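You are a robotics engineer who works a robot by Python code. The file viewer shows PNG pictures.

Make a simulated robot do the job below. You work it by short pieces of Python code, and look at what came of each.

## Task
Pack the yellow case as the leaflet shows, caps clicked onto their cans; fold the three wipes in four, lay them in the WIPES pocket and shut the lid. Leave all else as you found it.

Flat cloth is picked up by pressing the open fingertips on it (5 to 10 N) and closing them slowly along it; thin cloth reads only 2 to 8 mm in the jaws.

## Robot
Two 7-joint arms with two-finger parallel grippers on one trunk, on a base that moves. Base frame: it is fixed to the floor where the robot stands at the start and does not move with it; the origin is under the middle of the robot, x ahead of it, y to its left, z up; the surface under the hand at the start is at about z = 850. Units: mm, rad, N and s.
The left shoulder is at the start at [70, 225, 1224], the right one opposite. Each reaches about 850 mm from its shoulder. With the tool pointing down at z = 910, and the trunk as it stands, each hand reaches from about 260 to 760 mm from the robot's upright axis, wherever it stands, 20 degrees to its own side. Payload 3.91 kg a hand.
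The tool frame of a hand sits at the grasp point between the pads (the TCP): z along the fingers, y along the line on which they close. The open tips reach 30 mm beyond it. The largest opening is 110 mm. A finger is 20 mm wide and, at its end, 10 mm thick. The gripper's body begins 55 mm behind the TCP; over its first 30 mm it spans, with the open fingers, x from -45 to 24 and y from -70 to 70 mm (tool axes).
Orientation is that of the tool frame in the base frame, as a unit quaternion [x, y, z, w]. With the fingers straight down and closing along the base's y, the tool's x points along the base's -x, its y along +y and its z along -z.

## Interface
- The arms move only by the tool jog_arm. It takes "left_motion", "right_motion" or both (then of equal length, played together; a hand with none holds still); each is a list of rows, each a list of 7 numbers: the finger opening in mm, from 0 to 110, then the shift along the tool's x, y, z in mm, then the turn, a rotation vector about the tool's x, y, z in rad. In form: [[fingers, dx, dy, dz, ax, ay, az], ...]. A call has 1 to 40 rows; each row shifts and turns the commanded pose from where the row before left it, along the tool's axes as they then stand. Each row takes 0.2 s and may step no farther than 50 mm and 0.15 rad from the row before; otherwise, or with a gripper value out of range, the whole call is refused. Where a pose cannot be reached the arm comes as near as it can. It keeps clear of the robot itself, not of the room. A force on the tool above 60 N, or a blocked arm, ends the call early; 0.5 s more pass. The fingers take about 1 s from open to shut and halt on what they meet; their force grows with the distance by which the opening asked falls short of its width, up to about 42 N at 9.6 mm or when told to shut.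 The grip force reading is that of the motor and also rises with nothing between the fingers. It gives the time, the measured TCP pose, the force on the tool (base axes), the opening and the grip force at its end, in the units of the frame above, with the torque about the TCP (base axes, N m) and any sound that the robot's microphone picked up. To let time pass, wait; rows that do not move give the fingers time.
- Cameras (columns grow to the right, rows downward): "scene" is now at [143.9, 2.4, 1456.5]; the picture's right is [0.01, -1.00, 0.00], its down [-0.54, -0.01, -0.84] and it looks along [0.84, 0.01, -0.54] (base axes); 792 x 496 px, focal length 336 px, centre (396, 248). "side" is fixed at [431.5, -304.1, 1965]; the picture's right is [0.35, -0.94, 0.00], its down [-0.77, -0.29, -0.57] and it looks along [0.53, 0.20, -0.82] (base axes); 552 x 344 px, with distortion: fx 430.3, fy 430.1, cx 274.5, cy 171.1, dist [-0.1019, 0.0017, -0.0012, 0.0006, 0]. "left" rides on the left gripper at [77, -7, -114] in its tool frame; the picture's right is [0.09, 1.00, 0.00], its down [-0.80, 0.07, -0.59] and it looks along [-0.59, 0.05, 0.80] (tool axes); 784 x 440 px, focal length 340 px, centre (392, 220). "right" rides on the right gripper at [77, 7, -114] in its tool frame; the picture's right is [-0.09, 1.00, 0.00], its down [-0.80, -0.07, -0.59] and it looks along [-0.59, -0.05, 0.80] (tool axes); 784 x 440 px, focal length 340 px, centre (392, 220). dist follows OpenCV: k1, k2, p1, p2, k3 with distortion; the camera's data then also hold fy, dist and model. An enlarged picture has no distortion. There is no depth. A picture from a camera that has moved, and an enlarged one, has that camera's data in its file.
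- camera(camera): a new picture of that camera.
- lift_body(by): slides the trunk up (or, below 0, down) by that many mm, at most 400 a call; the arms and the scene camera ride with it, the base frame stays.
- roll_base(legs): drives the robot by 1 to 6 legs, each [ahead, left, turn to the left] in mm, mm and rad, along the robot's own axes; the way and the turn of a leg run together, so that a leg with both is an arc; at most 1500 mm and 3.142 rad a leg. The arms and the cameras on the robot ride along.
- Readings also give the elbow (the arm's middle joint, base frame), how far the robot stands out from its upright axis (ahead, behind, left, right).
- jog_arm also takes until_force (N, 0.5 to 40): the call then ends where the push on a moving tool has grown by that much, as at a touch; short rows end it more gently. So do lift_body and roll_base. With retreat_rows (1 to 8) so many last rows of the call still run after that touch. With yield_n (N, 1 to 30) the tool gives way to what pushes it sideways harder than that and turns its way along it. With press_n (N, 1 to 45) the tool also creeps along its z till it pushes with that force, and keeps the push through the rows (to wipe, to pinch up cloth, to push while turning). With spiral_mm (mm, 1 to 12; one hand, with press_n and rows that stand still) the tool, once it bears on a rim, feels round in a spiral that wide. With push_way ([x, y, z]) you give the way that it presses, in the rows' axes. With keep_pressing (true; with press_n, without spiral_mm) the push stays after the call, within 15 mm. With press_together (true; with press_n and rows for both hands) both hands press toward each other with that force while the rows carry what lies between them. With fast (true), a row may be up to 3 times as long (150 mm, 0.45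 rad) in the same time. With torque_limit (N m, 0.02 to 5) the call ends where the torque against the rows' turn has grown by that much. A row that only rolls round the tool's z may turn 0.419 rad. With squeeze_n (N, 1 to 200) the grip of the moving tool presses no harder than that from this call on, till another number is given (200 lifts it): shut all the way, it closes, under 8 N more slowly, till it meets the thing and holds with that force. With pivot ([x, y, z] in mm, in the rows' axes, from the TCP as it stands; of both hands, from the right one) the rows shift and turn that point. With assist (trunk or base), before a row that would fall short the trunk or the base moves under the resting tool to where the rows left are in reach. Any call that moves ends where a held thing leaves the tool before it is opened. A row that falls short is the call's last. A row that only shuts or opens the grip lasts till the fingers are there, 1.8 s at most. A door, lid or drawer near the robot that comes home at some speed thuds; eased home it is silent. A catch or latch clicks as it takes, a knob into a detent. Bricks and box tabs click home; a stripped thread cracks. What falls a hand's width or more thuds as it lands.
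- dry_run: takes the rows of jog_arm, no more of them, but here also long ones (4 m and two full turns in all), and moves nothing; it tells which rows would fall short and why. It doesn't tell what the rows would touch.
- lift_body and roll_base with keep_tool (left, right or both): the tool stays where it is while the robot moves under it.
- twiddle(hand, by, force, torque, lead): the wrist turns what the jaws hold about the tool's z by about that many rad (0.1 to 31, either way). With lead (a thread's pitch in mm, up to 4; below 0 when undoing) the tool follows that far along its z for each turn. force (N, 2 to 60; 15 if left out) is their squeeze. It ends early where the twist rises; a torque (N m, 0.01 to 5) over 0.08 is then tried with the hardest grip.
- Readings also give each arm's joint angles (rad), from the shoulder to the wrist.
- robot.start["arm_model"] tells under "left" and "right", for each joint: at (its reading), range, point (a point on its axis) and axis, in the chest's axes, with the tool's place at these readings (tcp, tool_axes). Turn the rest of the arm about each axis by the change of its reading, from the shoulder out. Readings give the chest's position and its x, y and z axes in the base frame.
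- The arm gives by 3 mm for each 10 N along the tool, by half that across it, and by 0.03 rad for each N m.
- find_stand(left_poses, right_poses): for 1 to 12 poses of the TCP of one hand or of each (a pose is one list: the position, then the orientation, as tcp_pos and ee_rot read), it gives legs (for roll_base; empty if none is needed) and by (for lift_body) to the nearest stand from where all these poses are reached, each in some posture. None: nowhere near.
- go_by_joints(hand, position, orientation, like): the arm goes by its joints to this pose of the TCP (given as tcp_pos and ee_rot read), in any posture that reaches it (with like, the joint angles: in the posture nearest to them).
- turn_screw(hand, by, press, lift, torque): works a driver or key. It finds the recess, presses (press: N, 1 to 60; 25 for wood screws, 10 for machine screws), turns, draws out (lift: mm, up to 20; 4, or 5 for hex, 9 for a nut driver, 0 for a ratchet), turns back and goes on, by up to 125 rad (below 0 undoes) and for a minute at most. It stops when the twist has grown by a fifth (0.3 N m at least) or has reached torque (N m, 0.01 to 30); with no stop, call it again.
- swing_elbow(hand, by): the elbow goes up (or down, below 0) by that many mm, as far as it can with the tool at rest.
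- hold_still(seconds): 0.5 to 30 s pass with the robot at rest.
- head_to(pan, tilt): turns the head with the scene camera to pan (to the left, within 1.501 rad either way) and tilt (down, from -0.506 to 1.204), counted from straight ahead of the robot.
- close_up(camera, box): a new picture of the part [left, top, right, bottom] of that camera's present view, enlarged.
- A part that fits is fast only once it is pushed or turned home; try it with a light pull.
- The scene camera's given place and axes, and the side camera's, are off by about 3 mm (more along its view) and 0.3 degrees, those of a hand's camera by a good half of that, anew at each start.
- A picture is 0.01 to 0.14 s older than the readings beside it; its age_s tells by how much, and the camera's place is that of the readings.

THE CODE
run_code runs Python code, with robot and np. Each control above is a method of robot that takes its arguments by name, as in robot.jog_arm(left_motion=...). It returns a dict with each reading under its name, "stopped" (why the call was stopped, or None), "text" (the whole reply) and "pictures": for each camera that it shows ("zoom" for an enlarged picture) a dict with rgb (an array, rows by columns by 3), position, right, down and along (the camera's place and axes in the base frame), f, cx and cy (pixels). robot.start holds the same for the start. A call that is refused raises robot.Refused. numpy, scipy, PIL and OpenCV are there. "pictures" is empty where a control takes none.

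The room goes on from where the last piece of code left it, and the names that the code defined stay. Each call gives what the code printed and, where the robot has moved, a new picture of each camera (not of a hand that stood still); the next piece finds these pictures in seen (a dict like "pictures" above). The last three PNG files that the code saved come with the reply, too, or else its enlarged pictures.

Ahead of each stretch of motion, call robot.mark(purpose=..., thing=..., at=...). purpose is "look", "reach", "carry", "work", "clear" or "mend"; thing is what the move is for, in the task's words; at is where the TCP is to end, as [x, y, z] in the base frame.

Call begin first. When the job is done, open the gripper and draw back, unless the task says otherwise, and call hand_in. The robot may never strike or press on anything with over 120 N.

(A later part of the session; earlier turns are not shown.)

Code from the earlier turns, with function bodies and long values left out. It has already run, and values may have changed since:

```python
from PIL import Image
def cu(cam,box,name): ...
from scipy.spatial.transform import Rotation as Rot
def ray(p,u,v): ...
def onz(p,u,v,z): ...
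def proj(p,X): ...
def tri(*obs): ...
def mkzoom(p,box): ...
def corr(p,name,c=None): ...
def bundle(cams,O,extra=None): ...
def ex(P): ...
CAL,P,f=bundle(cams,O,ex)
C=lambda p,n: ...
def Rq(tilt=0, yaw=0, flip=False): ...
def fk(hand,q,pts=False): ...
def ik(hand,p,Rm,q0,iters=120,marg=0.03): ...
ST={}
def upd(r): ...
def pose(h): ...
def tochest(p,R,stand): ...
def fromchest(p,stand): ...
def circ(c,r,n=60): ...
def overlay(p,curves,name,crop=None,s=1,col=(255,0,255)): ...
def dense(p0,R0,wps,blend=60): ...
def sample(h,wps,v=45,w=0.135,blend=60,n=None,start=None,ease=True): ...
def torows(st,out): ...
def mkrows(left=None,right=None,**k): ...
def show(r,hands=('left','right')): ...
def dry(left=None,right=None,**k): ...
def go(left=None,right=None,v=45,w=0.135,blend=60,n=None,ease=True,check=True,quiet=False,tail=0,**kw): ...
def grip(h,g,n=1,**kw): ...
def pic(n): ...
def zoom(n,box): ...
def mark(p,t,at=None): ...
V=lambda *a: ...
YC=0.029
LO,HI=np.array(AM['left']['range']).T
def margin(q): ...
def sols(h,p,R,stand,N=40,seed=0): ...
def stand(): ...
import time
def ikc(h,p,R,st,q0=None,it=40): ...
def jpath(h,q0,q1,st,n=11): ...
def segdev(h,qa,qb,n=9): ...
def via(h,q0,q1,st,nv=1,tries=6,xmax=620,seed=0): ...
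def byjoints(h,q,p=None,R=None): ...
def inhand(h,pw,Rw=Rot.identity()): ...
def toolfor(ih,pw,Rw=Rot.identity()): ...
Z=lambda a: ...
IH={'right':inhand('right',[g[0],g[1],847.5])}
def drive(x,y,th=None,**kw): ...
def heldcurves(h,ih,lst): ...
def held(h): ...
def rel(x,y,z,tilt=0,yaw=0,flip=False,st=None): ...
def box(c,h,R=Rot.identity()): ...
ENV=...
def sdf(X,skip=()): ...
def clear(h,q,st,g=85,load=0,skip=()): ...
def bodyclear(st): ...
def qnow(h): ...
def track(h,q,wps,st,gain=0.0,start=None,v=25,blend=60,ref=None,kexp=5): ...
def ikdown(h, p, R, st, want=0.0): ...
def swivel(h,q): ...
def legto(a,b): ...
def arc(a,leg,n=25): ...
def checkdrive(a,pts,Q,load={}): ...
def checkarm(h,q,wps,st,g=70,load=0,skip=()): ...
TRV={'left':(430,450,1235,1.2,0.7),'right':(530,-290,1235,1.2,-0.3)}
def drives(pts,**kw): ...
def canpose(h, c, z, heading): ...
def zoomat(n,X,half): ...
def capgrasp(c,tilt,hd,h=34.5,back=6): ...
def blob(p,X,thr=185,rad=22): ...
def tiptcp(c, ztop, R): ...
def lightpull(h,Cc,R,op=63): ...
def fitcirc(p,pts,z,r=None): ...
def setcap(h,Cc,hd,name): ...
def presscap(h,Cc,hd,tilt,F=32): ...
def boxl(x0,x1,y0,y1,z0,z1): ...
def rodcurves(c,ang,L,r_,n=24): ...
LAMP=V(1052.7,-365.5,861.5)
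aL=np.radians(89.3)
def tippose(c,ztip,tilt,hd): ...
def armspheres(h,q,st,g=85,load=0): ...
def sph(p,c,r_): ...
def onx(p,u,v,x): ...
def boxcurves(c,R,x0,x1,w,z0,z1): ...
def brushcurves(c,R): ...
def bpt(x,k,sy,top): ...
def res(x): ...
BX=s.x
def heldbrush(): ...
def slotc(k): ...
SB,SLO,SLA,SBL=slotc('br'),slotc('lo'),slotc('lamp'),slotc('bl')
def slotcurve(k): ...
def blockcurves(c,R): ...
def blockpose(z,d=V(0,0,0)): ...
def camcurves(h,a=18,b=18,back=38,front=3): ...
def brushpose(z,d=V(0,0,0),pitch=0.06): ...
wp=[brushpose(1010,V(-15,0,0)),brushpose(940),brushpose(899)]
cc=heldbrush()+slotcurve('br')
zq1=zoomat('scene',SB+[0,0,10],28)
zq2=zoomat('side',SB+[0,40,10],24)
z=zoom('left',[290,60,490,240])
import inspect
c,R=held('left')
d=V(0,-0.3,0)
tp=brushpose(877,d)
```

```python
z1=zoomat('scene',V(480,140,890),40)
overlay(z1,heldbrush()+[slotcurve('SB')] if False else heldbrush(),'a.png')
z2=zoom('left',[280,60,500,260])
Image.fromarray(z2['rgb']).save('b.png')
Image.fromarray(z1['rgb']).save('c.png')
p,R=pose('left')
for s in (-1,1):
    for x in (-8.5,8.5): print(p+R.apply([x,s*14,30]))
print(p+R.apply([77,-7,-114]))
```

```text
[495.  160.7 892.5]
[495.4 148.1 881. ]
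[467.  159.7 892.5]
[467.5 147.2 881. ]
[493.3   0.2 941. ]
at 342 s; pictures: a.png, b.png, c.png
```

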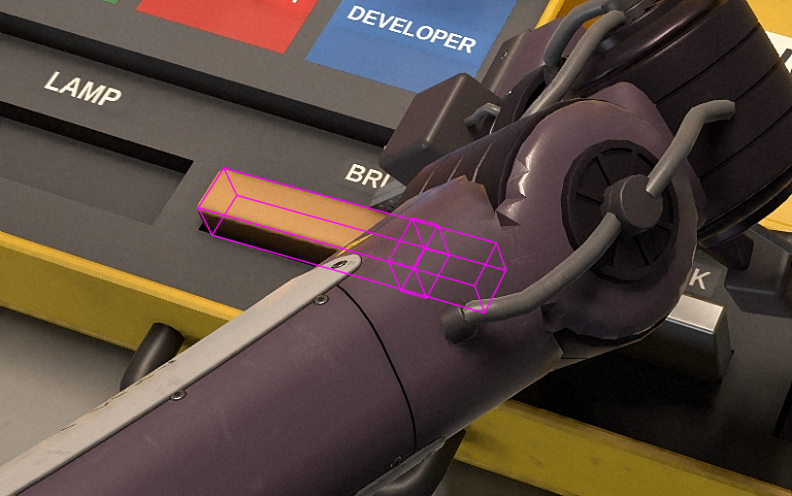

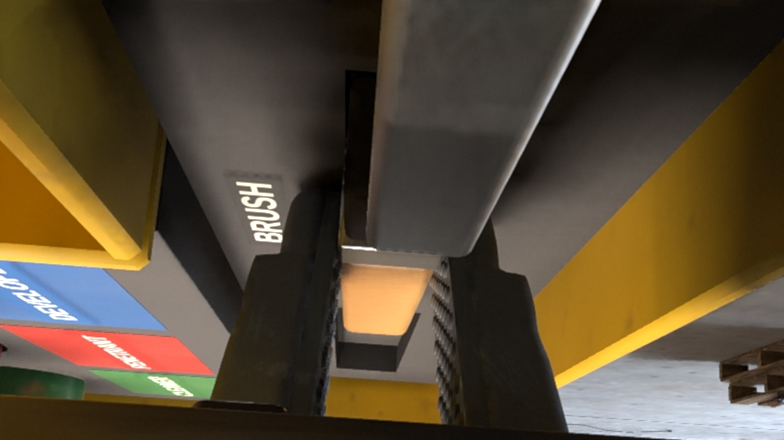

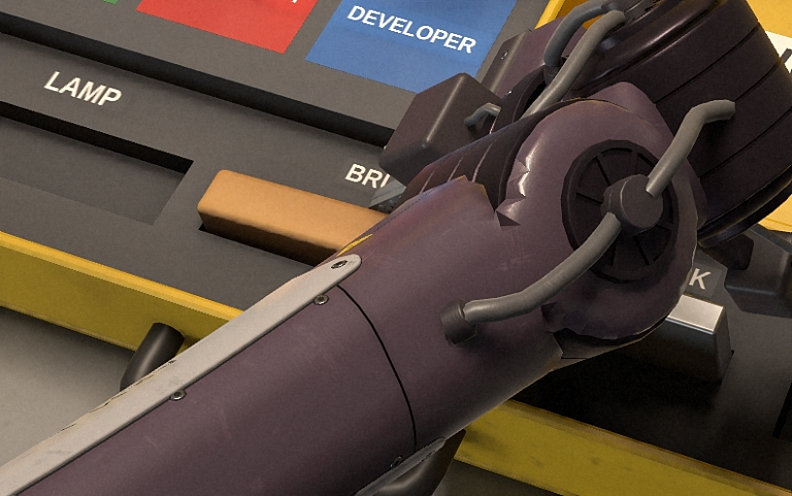

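```python
p,R=pose('left')
mark('clear','brush',p+V(0,0,90))
grip('left',31,2)
zz=zoom('left',[280,60,500,260]);Image.fromarray(zz['rgb']).save('b.png')
r=go(left=[(p+V(0,0,90),R,31)],v=30)
z1=zoomat('scene',V(480,180,880),50);Image.fromarray(z1['rgb']).save('c.png')
```

```text
t=343.0 stop=None
 left p=[482.  133.8 909.1] z=[-0.024, 0.675, -0.738] y=[-0.999, -0.034, 0.002] F=[-0.3, -0.3, -1.8] T=[0.22, 0.0, -0.08] g=31.5/0.0 el=[165.0, 92.0, 1198.0] q=[0.62, 0.18, -1.08, 0.9, 0.1, -1.51, 1.99]
 base=[12.9, -238.7, 0.337] chest=[20.0, -238.9, 1434.5] out=[610.0, 260.0, 340.0, 590.0]
 left joints allow a turn about the tool's z of: [6.283, -2.094]
 stops so far: 1
t=344.7 stop=None
 left p=[480.7 134.4 999.1] z=[-0.014, 0.673, -0.74] y=[-0.999, -0.031, -0.009] F=[0.3, 0.5, -2.7] T=[0.18, 0.1, -0.15] g=31.5/0.1 el=[147.0, 130.0, 1204.0] q=[0.62, 0.32, -1.01, 1.27, 0.1, -1.74, 1.9]
 base=[12.9, -238.7, 0.337] chest=[20.1, -238.9, 1434.5] out=[610.0, 260.0, 380.0, 590.0]
 left joints allow a turn about the tool's z of: [2.094, -2.269]
 stops so far: 1
  err left [-1.2  0.7  0.2] [-0.003, -0.008, -0.002]
at 345 s; pictures: scene, left, side, b.png, c.png
```

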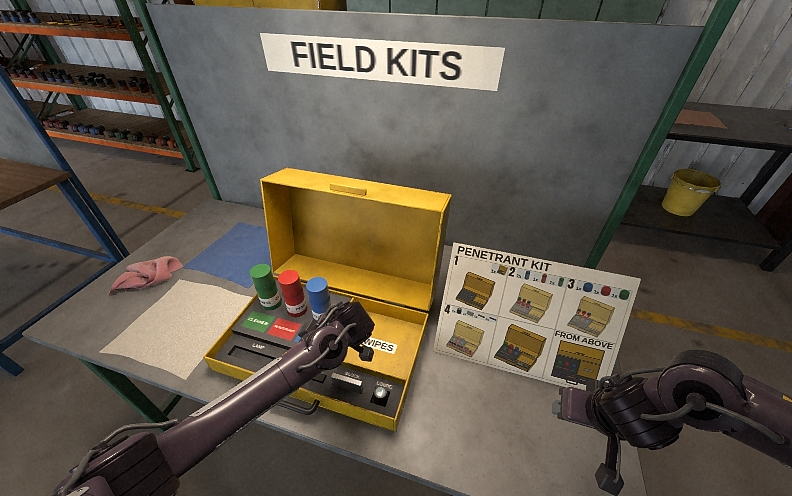

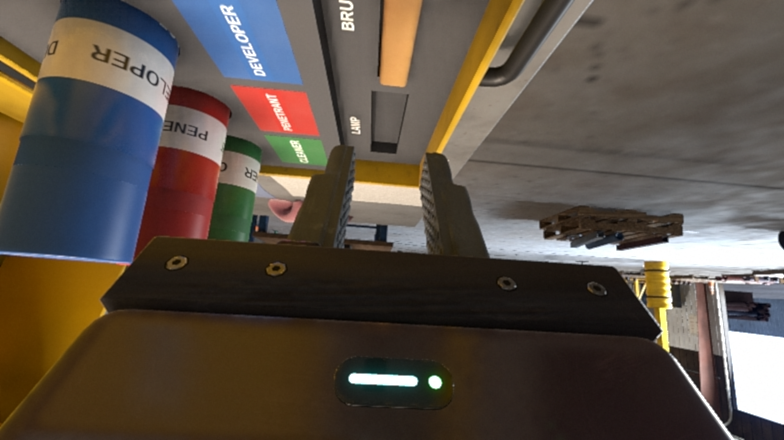

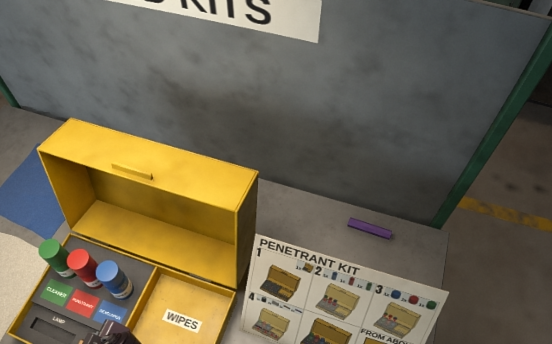

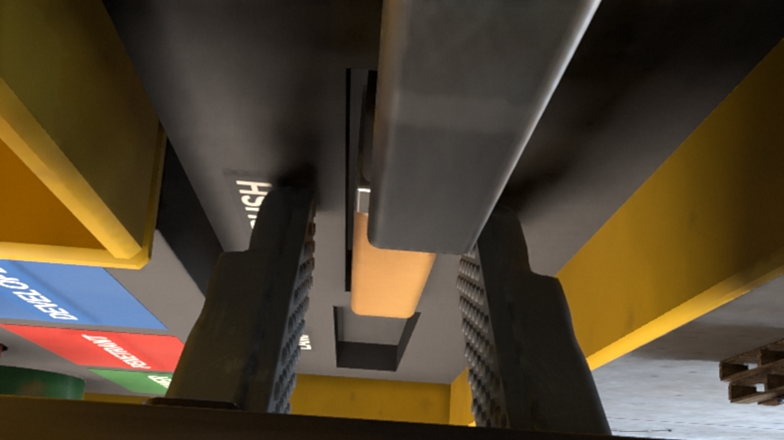

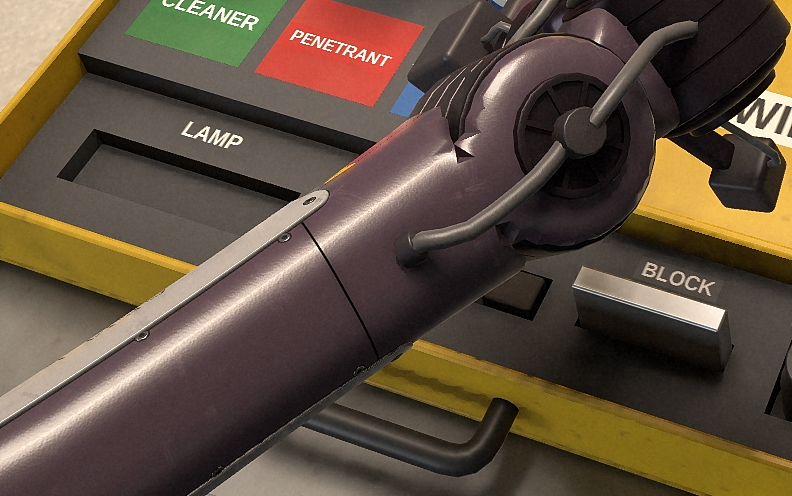

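```python
zb5=zoom('left',[330,0,470,100]);Image.fromarray(zb5['rgb']).save('a.png')
print(BX, {k:v for k,v in P.items() if 'br' in k.lower() or 'sb' in k.lower()})
print(list(P.keys()))
```

```text
[892.6  62.1 860.3   0.2 122.1  24.7  35.8  17.8  21.8  17.3  19.2  17.4  17.8   0.3   1.5  -1. ] {'br_fl': array([489.2, 227.1, 878.4]), 'br_fr': array([493.1, 100.7, 878.3]), 'br_nr': array([471.5,  99.2, 878.3]), 'br_nl': array([467.9, 225.8, 878.3])}
['g_fl', 'g_fr', 'g_nr', 'g_nl', 'b_fl', 'b_fr', 'b_nr', 'b_nl', 'w_fl', 'w_fr', 'w_nr', 'w_nl', 'lamp_fl', 'lamp_fr', 'lamp_nr', 'lamp_nl', 'br_fl', 'br_fr', 'br_nr', 'br_nl', 'bl_fl', 'bl_fr', 'bl_nr', 'bl_nl', 'lo_fl', 'lo_fr', 'lo_nr', 'lo_nl', 'hole_g', 'hole_r', 'hole_b', 'nozzle', 'gcap', 'blocktop', 'blockbot', 'white_nr', 'white_nl', 'white_fl', 'white_fr']
at 345 s; pictures: a.png
```

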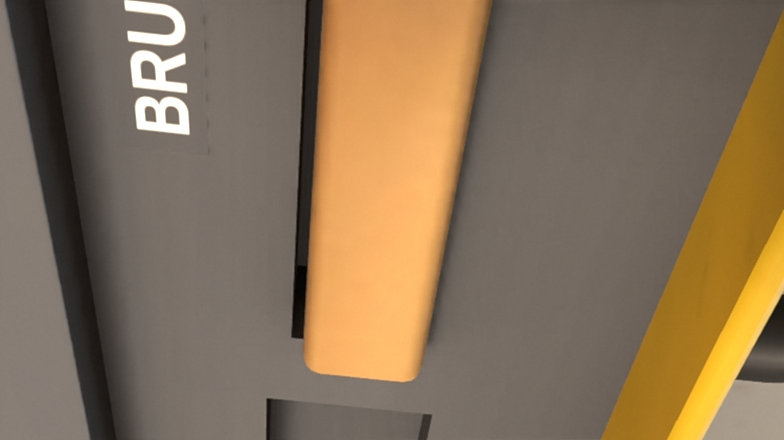

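```python
def ony(p,u,v,y):
    o,d=ray(p,u,v);return o+d*(y-o[1])/d[1]
e=onz(zb5,297,338,878.4);print('slot end',e)
print('floor',ony(zb5,301,267,e[1]))
print('handle end top',ony(zb5,360,379,e[1]-2))
print('lamp slot',onz(zb5,268,399,878.4),onz(zb5,431,414,878.4))
z2=zoomat('scene',V(482,100,880),16);Image.fromarray(z2['rgb']).save('b.png')
overlay(z2,brushcurves(V(SB[0],SB[1],871),Z(YC-np.pi/2))+slotcurve('br'),'c.png')
```

```text
slot end [489.1 229.4 878.4]
floor [489.4 229.4 864.8]
handle end top [477.9 227.4 886. ]
lamp slot [493.3 248.8 878.4] [463.3 247.5 878.4]
at 345 s; pictures: b.png, c.png
```

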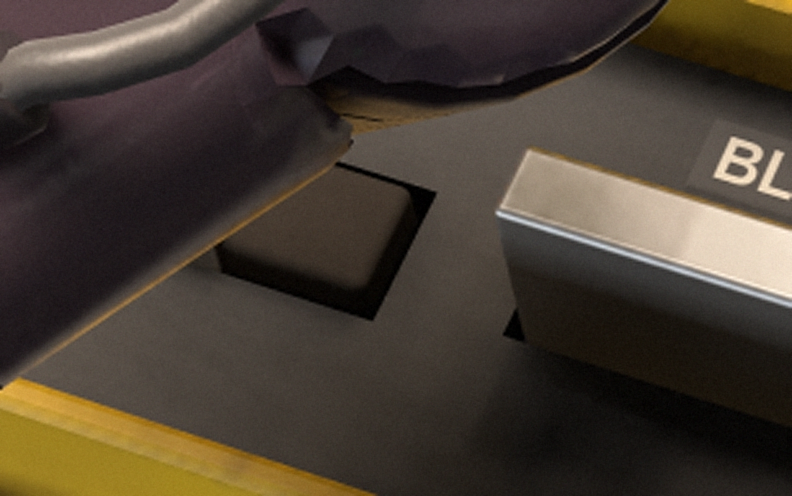

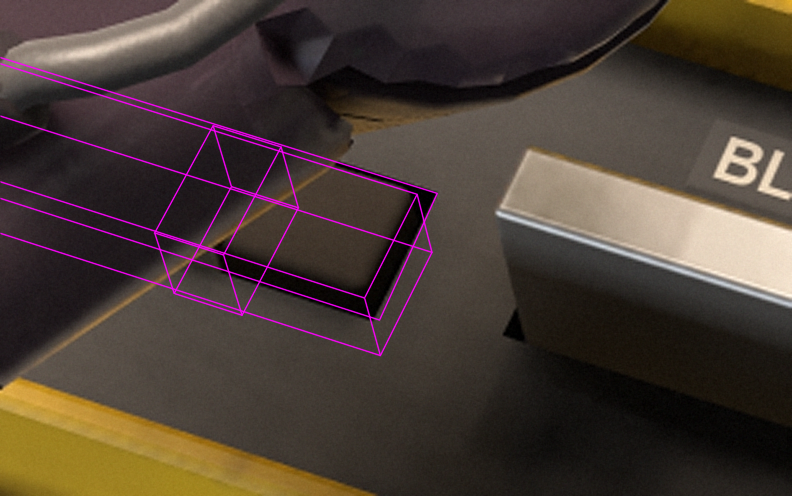

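```python
st=stand();print(st,TRV,LAMP,aL,ST['chest position'])
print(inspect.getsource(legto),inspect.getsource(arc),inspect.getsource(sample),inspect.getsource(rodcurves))
for sx,sy,sh in [(1030,-890,45),(1040,-900,45),(1050,-910,45),(1000,-890,45),(1040,-890,55),(1060,-890,60)]:
    sL=(sx,sy,np.radians(sh),st[3])
    print((sx,sy,sh),bodyclear(sL))
    pT,RT=rel(*TRV['left'],st=sL)
    qT=ikdown('left',pT,RT,sL,0.2)
    for tilt in (0.25,0.4,0.55):
        G=tippose(LAMP,855,tilt,aL)
        pre=(G[0]+V(0,0,70)-G[1].apply([0,0,30]),G[1])
        checkarm('left',qT,[(pre[0]+V(0,-20,120),G[1]),pre,G],sL,g=50,skip=('table',))
```

```text
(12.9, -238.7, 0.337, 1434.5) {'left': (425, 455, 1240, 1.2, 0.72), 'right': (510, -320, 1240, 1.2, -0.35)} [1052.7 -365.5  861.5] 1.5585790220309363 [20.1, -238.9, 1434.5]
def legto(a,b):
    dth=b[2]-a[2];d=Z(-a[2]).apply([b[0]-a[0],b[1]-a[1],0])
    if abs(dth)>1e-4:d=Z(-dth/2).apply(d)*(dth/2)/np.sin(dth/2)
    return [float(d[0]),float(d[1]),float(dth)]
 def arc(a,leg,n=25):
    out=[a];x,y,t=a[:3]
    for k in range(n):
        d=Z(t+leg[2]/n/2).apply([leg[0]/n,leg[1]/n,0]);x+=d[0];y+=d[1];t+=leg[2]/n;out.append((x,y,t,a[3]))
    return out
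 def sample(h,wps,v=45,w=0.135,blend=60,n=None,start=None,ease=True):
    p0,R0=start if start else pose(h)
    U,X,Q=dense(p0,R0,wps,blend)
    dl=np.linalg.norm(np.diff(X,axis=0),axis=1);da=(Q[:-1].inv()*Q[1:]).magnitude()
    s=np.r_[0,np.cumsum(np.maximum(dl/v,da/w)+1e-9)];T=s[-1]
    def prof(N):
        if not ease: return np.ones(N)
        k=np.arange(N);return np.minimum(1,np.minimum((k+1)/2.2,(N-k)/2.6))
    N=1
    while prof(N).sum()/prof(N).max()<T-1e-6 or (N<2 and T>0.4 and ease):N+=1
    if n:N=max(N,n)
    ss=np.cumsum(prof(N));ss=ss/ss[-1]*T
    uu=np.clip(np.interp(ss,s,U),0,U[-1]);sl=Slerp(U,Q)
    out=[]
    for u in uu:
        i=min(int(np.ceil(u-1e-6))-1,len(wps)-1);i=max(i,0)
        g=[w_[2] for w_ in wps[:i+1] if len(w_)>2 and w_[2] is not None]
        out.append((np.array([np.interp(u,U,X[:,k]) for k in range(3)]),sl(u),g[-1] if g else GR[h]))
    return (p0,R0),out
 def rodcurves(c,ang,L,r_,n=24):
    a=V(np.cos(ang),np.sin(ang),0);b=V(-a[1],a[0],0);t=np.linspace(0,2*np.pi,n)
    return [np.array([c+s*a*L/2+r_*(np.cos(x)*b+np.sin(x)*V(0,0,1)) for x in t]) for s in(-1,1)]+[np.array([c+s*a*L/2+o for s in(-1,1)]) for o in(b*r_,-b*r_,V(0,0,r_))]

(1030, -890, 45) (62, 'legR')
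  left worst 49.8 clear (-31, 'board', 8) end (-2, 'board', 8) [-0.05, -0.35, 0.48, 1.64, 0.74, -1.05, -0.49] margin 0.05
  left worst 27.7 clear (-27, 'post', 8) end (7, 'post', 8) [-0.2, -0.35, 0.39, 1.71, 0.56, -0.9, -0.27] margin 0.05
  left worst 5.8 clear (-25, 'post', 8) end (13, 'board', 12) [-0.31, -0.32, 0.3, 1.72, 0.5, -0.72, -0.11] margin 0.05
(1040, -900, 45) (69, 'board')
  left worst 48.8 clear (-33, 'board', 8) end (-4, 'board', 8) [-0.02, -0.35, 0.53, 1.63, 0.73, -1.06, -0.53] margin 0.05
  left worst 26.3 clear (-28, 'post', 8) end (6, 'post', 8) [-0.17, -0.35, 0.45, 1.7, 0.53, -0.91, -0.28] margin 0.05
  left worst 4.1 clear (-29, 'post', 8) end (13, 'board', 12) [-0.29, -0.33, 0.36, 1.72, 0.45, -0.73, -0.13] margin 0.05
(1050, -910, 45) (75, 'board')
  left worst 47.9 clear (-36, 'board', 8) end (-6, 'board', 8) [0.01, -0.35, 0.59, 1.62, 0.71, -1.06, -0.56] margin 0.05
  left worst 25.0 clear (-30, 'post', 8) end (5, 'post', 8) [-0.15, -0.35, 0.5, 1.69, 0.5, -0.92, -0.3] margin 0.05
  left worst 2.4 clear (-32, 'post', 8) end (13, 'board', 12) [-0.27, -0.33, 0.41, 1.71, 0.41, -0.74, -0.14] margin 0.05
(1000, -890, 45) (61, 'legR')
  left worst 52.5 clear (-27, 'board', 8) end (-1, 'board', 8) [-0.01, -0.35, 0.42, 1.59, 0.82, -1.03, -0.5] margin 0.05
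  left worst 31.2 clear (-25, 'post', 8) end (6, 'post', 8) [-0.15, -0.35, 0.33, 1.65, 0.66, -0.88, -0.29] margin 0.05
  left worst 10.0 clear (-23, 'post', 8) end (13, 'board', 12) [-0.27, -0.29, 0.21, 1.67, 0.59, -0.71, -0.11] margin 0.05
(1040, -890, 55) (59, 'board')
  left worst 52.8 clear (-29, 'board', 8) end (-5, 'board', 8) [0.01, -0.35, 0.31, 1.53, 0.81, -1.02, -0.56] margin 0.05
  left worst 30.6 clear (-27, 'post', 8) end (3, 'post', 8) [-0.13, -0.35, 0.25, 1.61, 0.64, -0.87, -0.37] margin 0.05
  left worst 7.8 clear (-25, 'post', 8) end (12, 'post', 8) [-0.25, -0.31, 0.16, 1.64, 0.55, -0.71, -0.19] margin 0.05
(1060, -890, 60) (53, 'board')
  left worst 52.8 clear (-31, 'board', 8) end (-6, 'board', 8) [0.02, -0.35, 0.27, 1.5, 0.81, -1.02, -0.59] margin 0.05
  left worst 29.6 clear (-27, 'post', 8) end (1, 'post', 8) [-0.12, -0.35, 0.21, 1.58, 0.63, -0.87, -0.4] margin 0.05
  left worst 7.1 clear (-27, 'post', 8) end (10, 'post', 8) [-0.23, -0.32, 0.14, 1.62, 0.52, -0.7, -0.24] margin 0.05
at 345 s; pictures: none, as the robot has not moved
```

```python
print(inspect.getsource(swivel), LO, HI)
res=[]
t0=time.time()
for sx in (900,980,1060,1140):
  for sh in (30,50,70,90):
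    sy=-890
    sL=(sx,sy,np.radians(sh),st[3])
    if bodyclear(sL)[0]<40: continue
    for tilt in (0.35,0.6):
      G=tippose(LAMP,855,tilt,aL)
      S=sols('left',G[0],G[1],sL,N=14)
      b=None
      for q,m,el in S:
        if m<0.15: continue
        c=clear('left',q,sL,50,0,('table',))
        key=c[0]
        if b is None or key>b[0]: b=(key,c,round(swivel('left',q),2),np.round(q,2).tolist(),np.round(fromchest(fk('left',q,True)[2][4],sL)).tolist())
      print(sx,sh,tilt,b and b[1:])
print(time.time()-t0)
```

```text
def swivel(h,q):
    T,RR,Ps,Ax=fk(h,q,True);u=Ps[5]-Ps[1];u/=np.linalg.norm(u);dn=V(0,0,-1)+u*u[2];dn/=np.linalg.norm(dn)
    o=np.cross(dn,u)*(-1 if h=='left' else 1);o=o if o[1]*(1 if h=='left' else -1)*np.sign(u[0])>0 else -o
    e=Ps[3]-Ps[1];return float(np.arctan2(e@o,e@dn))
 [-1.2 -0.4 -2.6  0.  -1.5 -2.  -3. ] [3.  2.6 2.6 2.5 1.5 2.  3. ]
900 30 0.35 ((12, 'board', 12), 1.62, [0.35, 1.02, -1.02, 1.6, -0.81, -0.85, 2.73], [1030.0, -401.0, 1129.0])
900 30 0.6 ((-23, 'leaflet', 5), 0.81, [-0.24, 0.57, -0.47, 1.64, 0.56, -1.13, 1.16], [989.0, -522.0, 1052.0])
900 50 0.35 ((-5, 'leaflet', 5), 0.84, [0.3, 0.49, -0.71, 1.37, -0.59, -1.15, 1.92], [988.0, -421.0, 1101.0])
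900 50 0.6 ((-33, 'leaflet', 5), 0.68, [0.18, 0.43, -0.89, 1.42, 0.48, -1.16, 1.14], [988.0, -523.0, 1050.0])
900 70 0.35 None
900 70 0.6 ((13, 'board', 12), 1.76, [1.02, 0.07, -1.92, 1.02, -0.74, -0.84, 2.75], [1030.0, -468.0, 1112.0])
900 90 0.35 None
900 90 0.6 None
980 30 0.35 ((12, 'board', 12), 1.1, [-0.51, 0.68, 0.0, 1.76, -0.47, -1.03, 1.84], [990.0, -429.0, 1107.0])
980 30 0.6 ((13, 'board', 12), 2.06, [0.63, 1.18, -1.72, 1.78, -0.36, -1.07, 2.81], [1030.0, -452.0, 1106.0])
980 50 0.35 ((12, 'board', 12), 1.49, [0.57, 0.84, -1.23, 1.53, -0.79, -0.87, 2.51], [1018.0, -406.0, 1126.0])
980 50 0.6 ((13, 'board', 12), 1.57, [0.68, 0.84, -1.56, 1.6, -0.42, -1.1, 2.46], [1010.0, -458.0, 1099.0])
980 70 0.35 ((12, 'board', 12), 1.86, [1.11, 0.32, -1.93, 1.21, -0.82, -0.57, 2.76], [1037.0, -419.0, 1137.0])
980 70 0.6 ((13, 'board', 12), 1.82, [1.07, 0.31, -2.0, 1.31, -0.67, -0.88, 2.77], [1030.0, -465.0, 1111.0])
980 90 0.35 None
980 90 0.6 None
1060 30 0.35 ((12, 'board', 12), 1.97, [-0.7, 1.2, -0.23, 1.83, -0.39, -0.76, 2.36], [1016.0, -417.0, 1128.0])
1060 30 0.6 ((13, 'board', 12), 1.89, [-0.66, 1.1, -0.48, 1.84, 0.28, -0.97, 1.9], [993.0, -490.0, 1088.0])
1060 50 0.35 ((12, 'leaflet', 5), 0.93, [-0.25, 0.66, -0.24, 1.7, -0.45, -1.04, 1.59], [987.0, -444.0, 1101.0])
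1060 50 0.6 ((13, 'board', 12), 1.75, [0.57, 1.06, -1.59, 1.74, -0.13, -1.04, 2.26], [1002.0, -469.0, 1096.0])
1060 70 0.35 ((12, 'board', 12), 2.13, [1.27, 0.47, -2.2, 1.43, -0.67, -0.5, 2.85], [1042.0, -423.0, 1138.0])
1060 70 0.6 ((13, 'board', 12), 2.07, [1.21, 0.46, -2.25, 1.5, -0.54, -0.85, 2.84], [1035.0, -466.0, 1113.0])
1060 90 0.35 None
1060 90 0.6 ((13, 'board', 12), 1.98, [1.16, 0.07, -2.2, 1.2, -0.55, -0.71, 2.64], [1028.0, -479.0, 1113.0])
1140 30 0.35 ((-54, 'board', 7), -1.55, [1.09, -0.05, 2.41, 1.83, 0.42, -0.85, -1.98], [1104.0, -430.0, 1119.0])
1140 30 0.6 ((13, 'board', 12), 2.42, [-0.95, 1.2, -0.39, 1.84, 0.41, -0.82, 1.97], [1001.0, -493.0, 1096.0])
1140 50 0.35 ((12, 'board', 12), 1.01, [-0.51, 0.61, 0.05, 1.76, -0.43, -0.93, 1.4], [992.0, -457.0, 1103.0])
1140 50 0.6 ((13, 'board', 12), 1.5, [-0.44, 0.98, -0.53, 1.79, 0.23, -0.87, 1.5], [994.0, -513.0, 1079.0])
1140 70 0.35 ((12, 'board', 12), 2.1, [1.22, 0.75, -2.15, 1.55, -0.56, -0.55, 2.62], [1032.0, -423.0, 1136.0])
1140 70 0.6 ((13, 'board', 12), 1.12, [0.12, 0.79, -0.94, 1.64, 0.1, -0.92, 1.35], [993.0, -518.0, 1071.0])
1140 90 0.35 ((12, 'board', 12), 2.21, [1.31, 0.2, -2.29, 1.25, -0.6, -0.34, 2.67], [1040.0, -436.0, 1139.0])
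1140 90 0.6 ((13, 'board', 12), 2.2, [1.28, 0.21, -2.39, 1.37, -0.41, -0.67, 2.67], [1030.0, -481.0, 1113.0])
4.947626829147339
at 345 s; pictures: none, as the robot has not moved
```

```python
st=stand();ql=qnow('left');qr=qnow('right');print(swivel('left',ql))
for tp in [(350,390,1190,0.7,0.8),(370,400,1190,0.8,0.75),(340,400,1180,0.6,0.8)]:
    pT,RT=rel(*tp)
    p,R=pose('left')
    print(tp,pT)
    q1=checkarm('left',ql,[(p+V(-30,10,90),R),(pT,RT)],st,g=50);print('  swivel',swivel('left',q1))
    for sLd in [(1060,-890,48),(1100,-890,52)]:
        sL=(sLd[0],sLd[1],np.radians(sLd[2]),st[3])
        print(' stand',sLd,rel(*tp,st=sL)[0])
        checkdrive(st,[(40,-760,20),sLd],{'left':q1,'right':qr})
        for tilt in (0.35,0.5):
            G=tippose(LAMP,855,tilt,aL)
            q2=checkarm('left',q1,[(G[0]+V(-5,-15,120),G[1]),G],sL,g=50,skip=('table',));print('     sw',round(swivel('left',q2),2))
```

```text
0.8256348906075233
(350, 390, 1190, 0.7, 0.8) [ 214.3  245.1 1190. ]
  left worst 17.7 clear (91, 'case', 23) end (297, 'case', 20) [-0.39, 1.19, -0.27, 2.46, 1.42, -1.72, 0.32] margin 0.05
  swivel 1.3033608329845638
 stand (1060, -890, 48) [1004.4 -368.9 1190. ]
 to (40, -760) leg [-149.82, -500.05, 0.01] body (118, 'legR') {'left': (287, 'case', 20), 'right': (173, 'table', 20)}
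 to (1060, -890) leg [780.67, -684.95, 0.49] body (15, 'legR') {'left': (39, 'leaflet', 20), 'right': (260, 'board', 14)}
  left worst 0.2 clear (-9, 'post', 8) end (6, 'post', 8) [-0.17, -0.35, 0.43, 1.7, 0.55, -0.97, -0.34] margin 0.05
     sw -0.36
  left worst 0.3 clear (13, 'board', 12) end (13, 'board', 12) [-0.36, -0.17, 0.22, 1.74, 0.44, -0.84, 0.04] margin 0.05
     sw -0.1
 stand (1100, -890, 52) [1008.2 -374.1 1190. ]
 to (40, -760) leg [-149.82, -500.05, 0.01] body (118, 'legR') {'left': (287, 'case', 20), 'right': (173, 'table', 20)}
 to (1100, -890) leg [791.39, -737.78, 0.56] body (22, 'legR') {'left': (39, 'leaflet', 20), 'right': (251, 'board', 14)}
  left worst 0.2 clear (-14, 'post', 8) end (4, 'post', 8) [-0.18, -0.35, 0.47, 1.71, 0.47, -0.98, -0.37] margin 0.05
     sw -0.35
  left worst 0.3 clear (2, 'post', 8) end (13, 'board', 12) [-0.33, -0.27, 0.34, 1.75, 0.34, -0.82, -0.11] margin 0.05
     sw -0.2
(370, 400, 1190, 0.8, 0.75) [ 229.8  261.1 1190. ]
  left worst 7.2 clear (90, 'case', 23) end (297, 'case', 20) [-0.44, 1.11, -0.24, 2.46, 1.42, -1.54, 0.23] margin 0.05
  swivel 1.2434691638211441
 stand (1060, -890, 48) [1010.3 -347.4 1190. ]
 to (40, -760) leg [-149.82, -500.05, 0.01] body (118, 'legR') {'left': (288, 'case', 20), 'right': (173, 'table', 20)}
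 to (1060, -890) leg [780.67, -684.95, 0.49] body (15, 'legR') {'left': (45, 'leaflet', 20), 'right': (260, 'board', 14)}
  left worst 0.3 clear (-6, 'post', 8) end (6, 'post', 8) [-0.17, -0.35, 0.43, 1.7, 0.55, -0.97, -0.34] margin 0.05
     sw -0.36
  left worst 0.2 clear (13, 'board', 12) end (13, 'board', 12) [-0.37, -0.13, 0.19, 1.74, 0.43, -0.85, 0.09] margin 0.06
     sw -0.05
 stand (1100, -890, 52) [1012.6 -352.2 1190. ]
 to (40, -760) leg [-149.82, -500.05, 0.01] body (118, 'legR') {'left': (288, 'case', 20), 'right': (173, 'table', 20)}
 to (1100, -890) leg [791.39, -737.78, 0.56] body (22, 'legR') {'left': (45, 'leaflet', 20), 'right': (251, 'board', 14)}
  left worst 0.2 clear (-11, 'post', 8) end (4, 'post', 8) [-0.18, -0.35, 0.47, 1.71, 0.47, -0.98, -0.37] margin 0.05
     sw -0.35
  left worst 0.2 clear (12, 'post', 8) end (13, 'board', 12) [-0.35, -0.23, 0.3, 1.75, 0.34, -0.83, -0.04] margin 0.05
     sw -0.14
(340, 400, 1180, 0.6, 0.8) [ 201.5  251.2 1180. ]
  left worst 10.8 clear (91, 'case', 23) end (301, 'case', 20) [-0.49, 1.0, -0.07, 2.46, 1.42, -1.77, 0.1] margin 0.05
  swivel 1.1386679885845497
 stand (1060, -890, 48) [ 990.2 -369.7 1180. ]
 to (40, -760) leg [-149.82, -500.05, 0.01] body (118, 'legR') {'left': (290, 'case', 20), 'right': (173, 'table', 20)}
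 to (1060, -890) leg [780.67, -684.95, 0.49] body (15, 'legR') {'left': (31, 'leaflet', 20), 'right': (260, 'board', 14)}
  left worst 0.3 clear (-9, 'post', 8) end (6, 'post', 8) [-0.17, -0.35, 0.43, 1.7, 0.55, -0.97, -0.33] margin 0.05
     sw -0.35
  left worst 0.2 clear (10, 'post', 8) end (13, 'board', 12) [-0.34, -0.23, 0.26, 1.74, 0.44, -0.82, -0.04] margin 0.05
     sw -0.17
 stand (1100, -890, 52) [ 994.1 -375.8 1180. ]
 to (40, -760) leg [-149.82, -500.05, 0.01] body (118, 'legR') {'left': (290, 'case', 20), 'right': (173, 'table', 20)}
 to (1100, -890) leg [791.39, -737.78, 0.56] body (22, 'legR') {'left': (32, 'leaflet', 20), 'right': (251, 'board', 14)}
  left worst 0.2 clear (-14, 'post', 8) end (5, 'post', 8) [-0.18, -0.35, 0.46, 1.71, 0.47, -0.99, -0.36] margin 0.05
     sw -0.34
  left worst 0.2 clear (-2, 'post', 8) end (10, 'post', 8) [-0.3, -0.34, 0.4, 1.75, 0.34, -0.8, -0.2] margin 0.05
     sw -0.29
at 345 s; pictures: none, as the robot has not moved
```

```python
def armclear(h,q,st,g=50,skip=('table',)):
    X,r_=armspheres(h,q,st,g,0);D=sdf(X[:12],skip);r_=r_[:12]
    k=min(D,key=lambda k:(D[k]-r_).min());i=int((D[k]-r_).argmin());return round(float((D[k]-r_)[i])),k,i
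p,R=pose('left');out=[]
t0=time.time()
for sx,sy,sh in [(1000,-920,40),(1060,-920,45),(1000,-980,40),(1060,-980,45),(1060,-980,60),(1120,-950,55),(960,-960,35),(1000,-960,55)]:
    sL=(sx,sy,np.radians(sh),st[3])
    for ttilt,dy in ((0.6,0),(0.6,70),(0.85,70)):
        pw=V(1015,-365+dy,1180);Rw=Rq(ttilt,aL)
        pr=Z(-sL[2]).apply(pw-[sx,sy,0]);tp=(pr[0],pr[1],1180,ttilt,aL-sL[2])
        pT,RT=rel(*tp)
        Q1,w1=track('left',ql,[(p+V(-30,10,90),R),(pT,RT)],st,v=40)
        G=tippose(LAMP,855,0.45,aL)
        Q2,w2=track('left',Q1[-1],[(G[0]+V(-5,-15,120),G[1]),G],sL,v=40)
        print((sx,sy,sh),ttilt,dy,np.round(tp[:2]),'w',round(w1),round(w2),'m',round(min(margin(q) for q in Q1),2),round(min(margin(q) for q in Q2),2),'sw',round(swivel('left',Q1[-1]),2),round(swivel('left',Q2[-1]),2),min(armclear('left',q,sL) for q in Q2))
print(time.time()-t0)
```

```text
(1000, -920, 40) 0.6 0 [368. 416.] w 0 0 m 0.06 0.13 sw 0.57 0.34 (25, 'board', 9)
(1000, -920, 40) 0.6 70 [413. 469.] w 0 0 m 0.07 0.28 sw 0.33 0.44 (25, 'board', 9)
(1000, -920, 40) 0.85 70 [413. 469.] w 0 0 m 0.07 0.23 sw 0.73 0.47 (25, 'board', 9)
(1060, -920, 45) 0.6 0 [361. 424.] w 0 0 m 0.05 0.11 sw 0.42 0.18 (25, 'board', 9)
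(1060, -920, 45) 0.6 70 [410. 474.] w 0 0 m 0.08 0.27 sw 0.2 0.33 (25, 'board', 9)
(1060, -920, 45) 0.85 70 [410. 474.] w 0 0 m 0.08 0.21 sw 0.49 0.43 (25, 'board', 9)
(1000, -980, 40) 0.6 0 [407. 461.] w 0 0 m 0.07 0.3 sw 0.36 0.29 (25, 'board', 9)
(1000, -980, 40) 0.6 70 [452. 515.] w 0 0 m 0.08 0.43 sw 0.22 0.38 (25, 'board', 9)
(1000, -980, 40) 0.85 70 [452. 515.] w 0 0 m 0.08 0.41 sw 0.55 0.47 (25, 'board', 9)
(1060, -980, 45) 0.6 0 [403. 467.] w 0 0 m 0.08 0.28 sw 0.22 0.2 (25, 'board', 9)
(1060, -980, 45) 0.6 70 [453. 516.] w 0 0 m 0.09 0.45 sw 0.12 0.32 (25, 'board', 9)
(1060, -980, 45) 0.85 70 [453. 516.] w 0 0 m 0.08 0.4 sw 0.4 0.45 (25, 'board', 9)
(1060, -980, 60) 0.6 0 [510. 346.] w 0 0 m 0.11 0.42 sw 0.24 0.42 (25, 'board', 9)
(1060, -980, 60) 0.6 70 [571. 381.] w 0 0 m 0.11 0.46 sw 0.19 0.48 (25, 'board', 9)
(1060, -980, 60) 0.85 70 [571. 381.] w 0 0 m 0.11 0.57 sw 0.58 0.6 (25, 'board', 9)
(1120, -950, 55) 0.6 0 [419. 422.] w 0 0 m 0.09 0.24 sw 0.13 0.19 (25, 'board', 9)
(1120, -950, 55) 0.6 70 [476. 462.] w 0 0 m 0.1 0.43 sw 0.05 0.32 (25, 'board', 9)
(1120, -950, 55) 0.85 70 [476. 462.] w 0 0 m 0.1 0.36 sw 0.32 0.49 (25, 'board', 9)
(960, -960, 35) 0.6 0 [386. 456.] w 0 0 m 0.06 0.25 sw 0.5 0.32 (25, 'board', 9)
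(960, -960, 35) 0.6 70 [426. 513.] w 0 0 m 0.07 0.4 sw 0.31 0.41 (25, 'board', 9)
(960, -960, 35) 0.85 70 [426. 513.] w 0 0 m 0.07 0.35 sw 0.67 0.46 (25, 'board', 9)
(1000, -960, 55) 0.6 0 [496. 329.] w 0 0 m 0.1 0.37 sw 0.37 0.48 (25, 'board', 9)
(1000, -960, 55) 0.6 70 [553. 369.] w 0 0 m 0.11 0.41 sw 0.28 0.52 (25, 'board', 9)
(1000, -960, 55) 0.85 70 [553. 369.] w 0 0 m 0.11 0.51 sw 0.69 0.6 (25, 'board', 9)
0.5794863700866699
at 345 s; pictures: none, as the robot has not moved
```

```python
sLd=(1000,-950,50);sL=(sLd[0],sLd[1],np.radians(sLd[2]),st[3])
pw=V(1010,-365+20,1185);pr=Z(-sL[2]).apply(pw-[sL[0],sL[1],0]);tp=(pr[0],pr[1],1185,0.72,aL-sL[2]);print(tp)
pT,RT=rel(*tp);p,R=pose('left')
wl=[(p+V(-30,15,90),R,31),(pT,RT,48)]
q1=checkarm('left',ql,wl,st,g=50)
route=[(45,-800,20),sLd]
checkdrive(st,route,{'left':q1,'right':qr})
G=tippose(LAMP,855,0.45,aL)
Q2,w2=track('left',q1,[(G[0]+V(-5,-15,120),G[1]),G],sL,v=40)
for q in Q2[::2]:
    X,r_=armspheres('left',q,sL,50,0);D=sdf(X)
    print({k:(round(float((D[k]-r_).min())),int((D[k]-r_).argmin())) for k in('board','post','leaflet','lid')})
print(dry(left=wl))
```

```text
(np.float64(469.8847641838471), np.float64(381.22605942916647), 1185, 0.72, np.float64(0.6859143960337716))
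  left worst 0.1 clear (90, 'case', 23) end (258, 'case', 20) [-0.15, 0.48, 0.1, 2.25, 0.07, -1.58, 0.72] margin 0.09
 to (45, -800) leg [-158.56, -539.4, 0.01] body (116, 'legR') {'left': (254, 'case', 20), 'right': (173, 'table', 20)}
 to (1000, -950) leg [704.27, -678.36, 0.52] body (64, 'legR') {'left': (42, 'leaflet', 20), 'right': (290, 'board', 14)}
{'board': (48, 12), 'post': (66, 9), 'leaflet': (74, 5), 'lid': (255, 23)}
{'board': (32, 12), 'post': (53, 9), 'leaflet': (65, 5), 'lid': (282, 23)}
{'board': (20, 12), 'post': (44, 9), 'leaflet': (55, 6), 'lid': (295, 14)}
{'board': (14, 12), 'post': (46, 9), 'leaflet': (47, 6), 'lid': (295, 14)}
every row is in reach
at 345 s; pictures: scene, side
```

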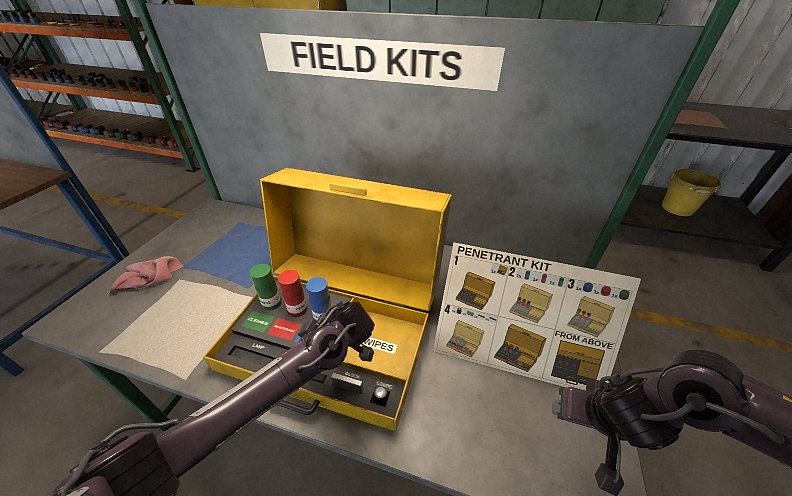

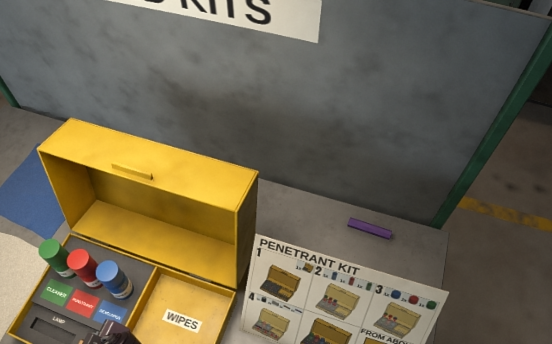

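```python
mark('reach','lamp',G[0])
r=go(left=wl)
zc=zoomat('scene',V(480,120,880),75);Image.fromarray(zc['rgb']).save('a.png')
zw_=zoom('scene',[60,200,300,400]);Image.fromarray(zw_['rgb']).save('b.png')
ql=qnow('left');st=stand()
checkdrive(st,route,{'left':ql,'right':qnow('right')})
```

```text
t=346.9 stop=None
 left p=[ 330.8  276.5 1184.5] z=[0.34, 0.567, -0.75] y=[-0.856, 0.517, 0.003] F=[-1.4, -0.5, -0.4] T=[0.19, -0.03, -0.06] g=48.4/0.0 el=[-57.0, 120.0, 1168.0] q=[-0.15, 0.47, 0.13, 2.25, 0.02, -1.58, 0.75]
 base=[12.9, -238.7, 0.337] chest=[18.4, -237.9, 1434.9] out=[510.0, 260.0, 430.0, 590.0]
 left joints allow a turn about the tool's z of: [4.538, -2.967]
 stops so far: 1
  err left [ 0.5  0.  -0.5] [0.004, 0.002, 0.004]
 to (45, -800) leg [-158.56, -539.4, 0.01] body (116, 'legR') {'left': (256, 'case', 20), 'right': (172, 'table', 20)}
 to (1000, -950) leg [704.27, -678.36, 0.52] body (64, 'legR') {'left': (44, 'leaflet', 20), 'right': (289, 'board', 14)}
at 347 s; pictures: scene, left, side, a.png, b.png
```

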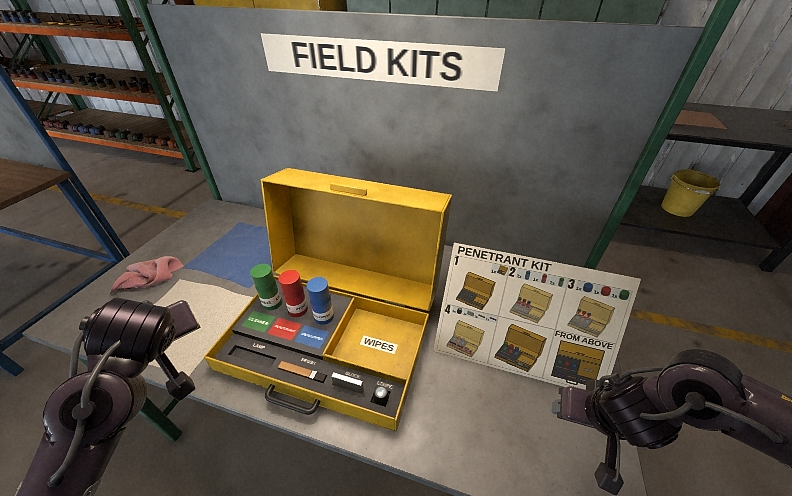

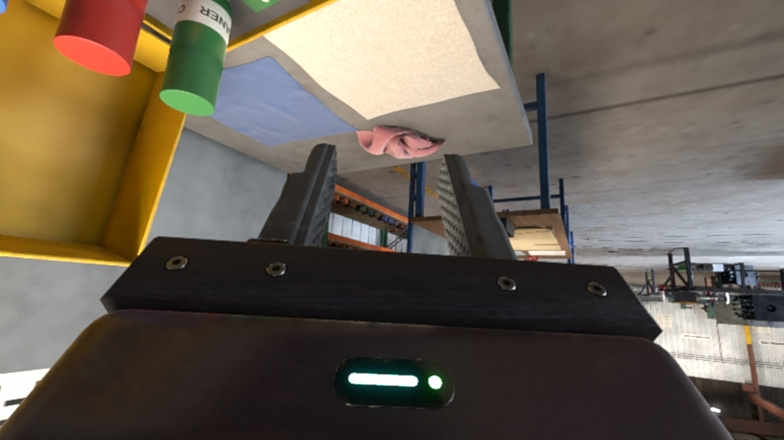

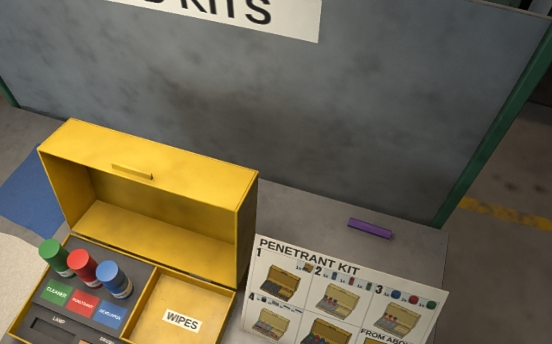

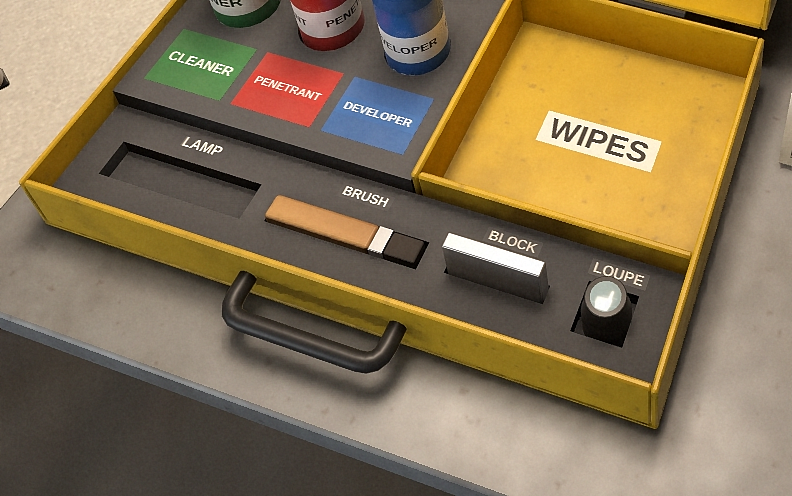

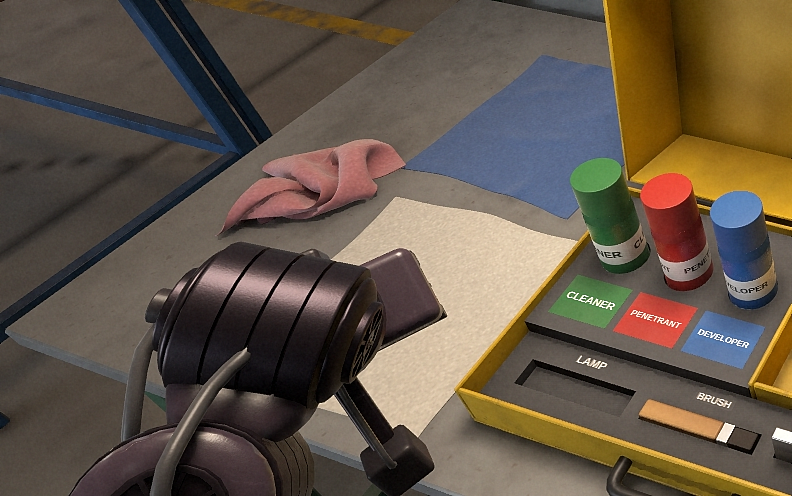

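```python
zL_=zoom('scene',[425,235,650,400]);Image.fromarray(zL_['rgb']).save('a.png')
zL2_=zoom('scene',[535,322,625,395]);Image.fromarray(zL2_['rgb']).save('b.png')
mark('reach','lamp',G[0])
r=drives(route)
```

```text
t=355.5 stop=None
 left p=[1012.  -345.  1184.8] z=[0.012, 0.662, -0.75] y=[-1.0, 0.021, 0.002] F=[0.8, -1.4, 0.2] T=[0.01, 0.22, 0.11] g=48.4/0.1 el=[754.0, -674.0, 1168.0] q=[-0.14, 0.47, 0.13, 2.25, 0.02, -1.58, 0.75]
 right p=[1504.5 -862.7 1048.6] z=[0.328, 0.212, -0.921] y=[-0.536, 0.844, 0.003] F=[0.5, -0.1, -0.7] T=[-0.04, 0.03, 0.0] g=59.5/0.1 el=[1449.0, -1209.0, 1358.0] q=[0.17, 1.33, -0.6, 2.15, -1.01, -0.72, 2.3]
 base=[992.9, -949.7, 0.862] chest=[998.1, -946.6, 1434.8] out=[510.0, 260.0, 430.0, 590.0]
 stops so far: 1
at 355 s; pictures: scene, right, left, side, a.png, b.png
```

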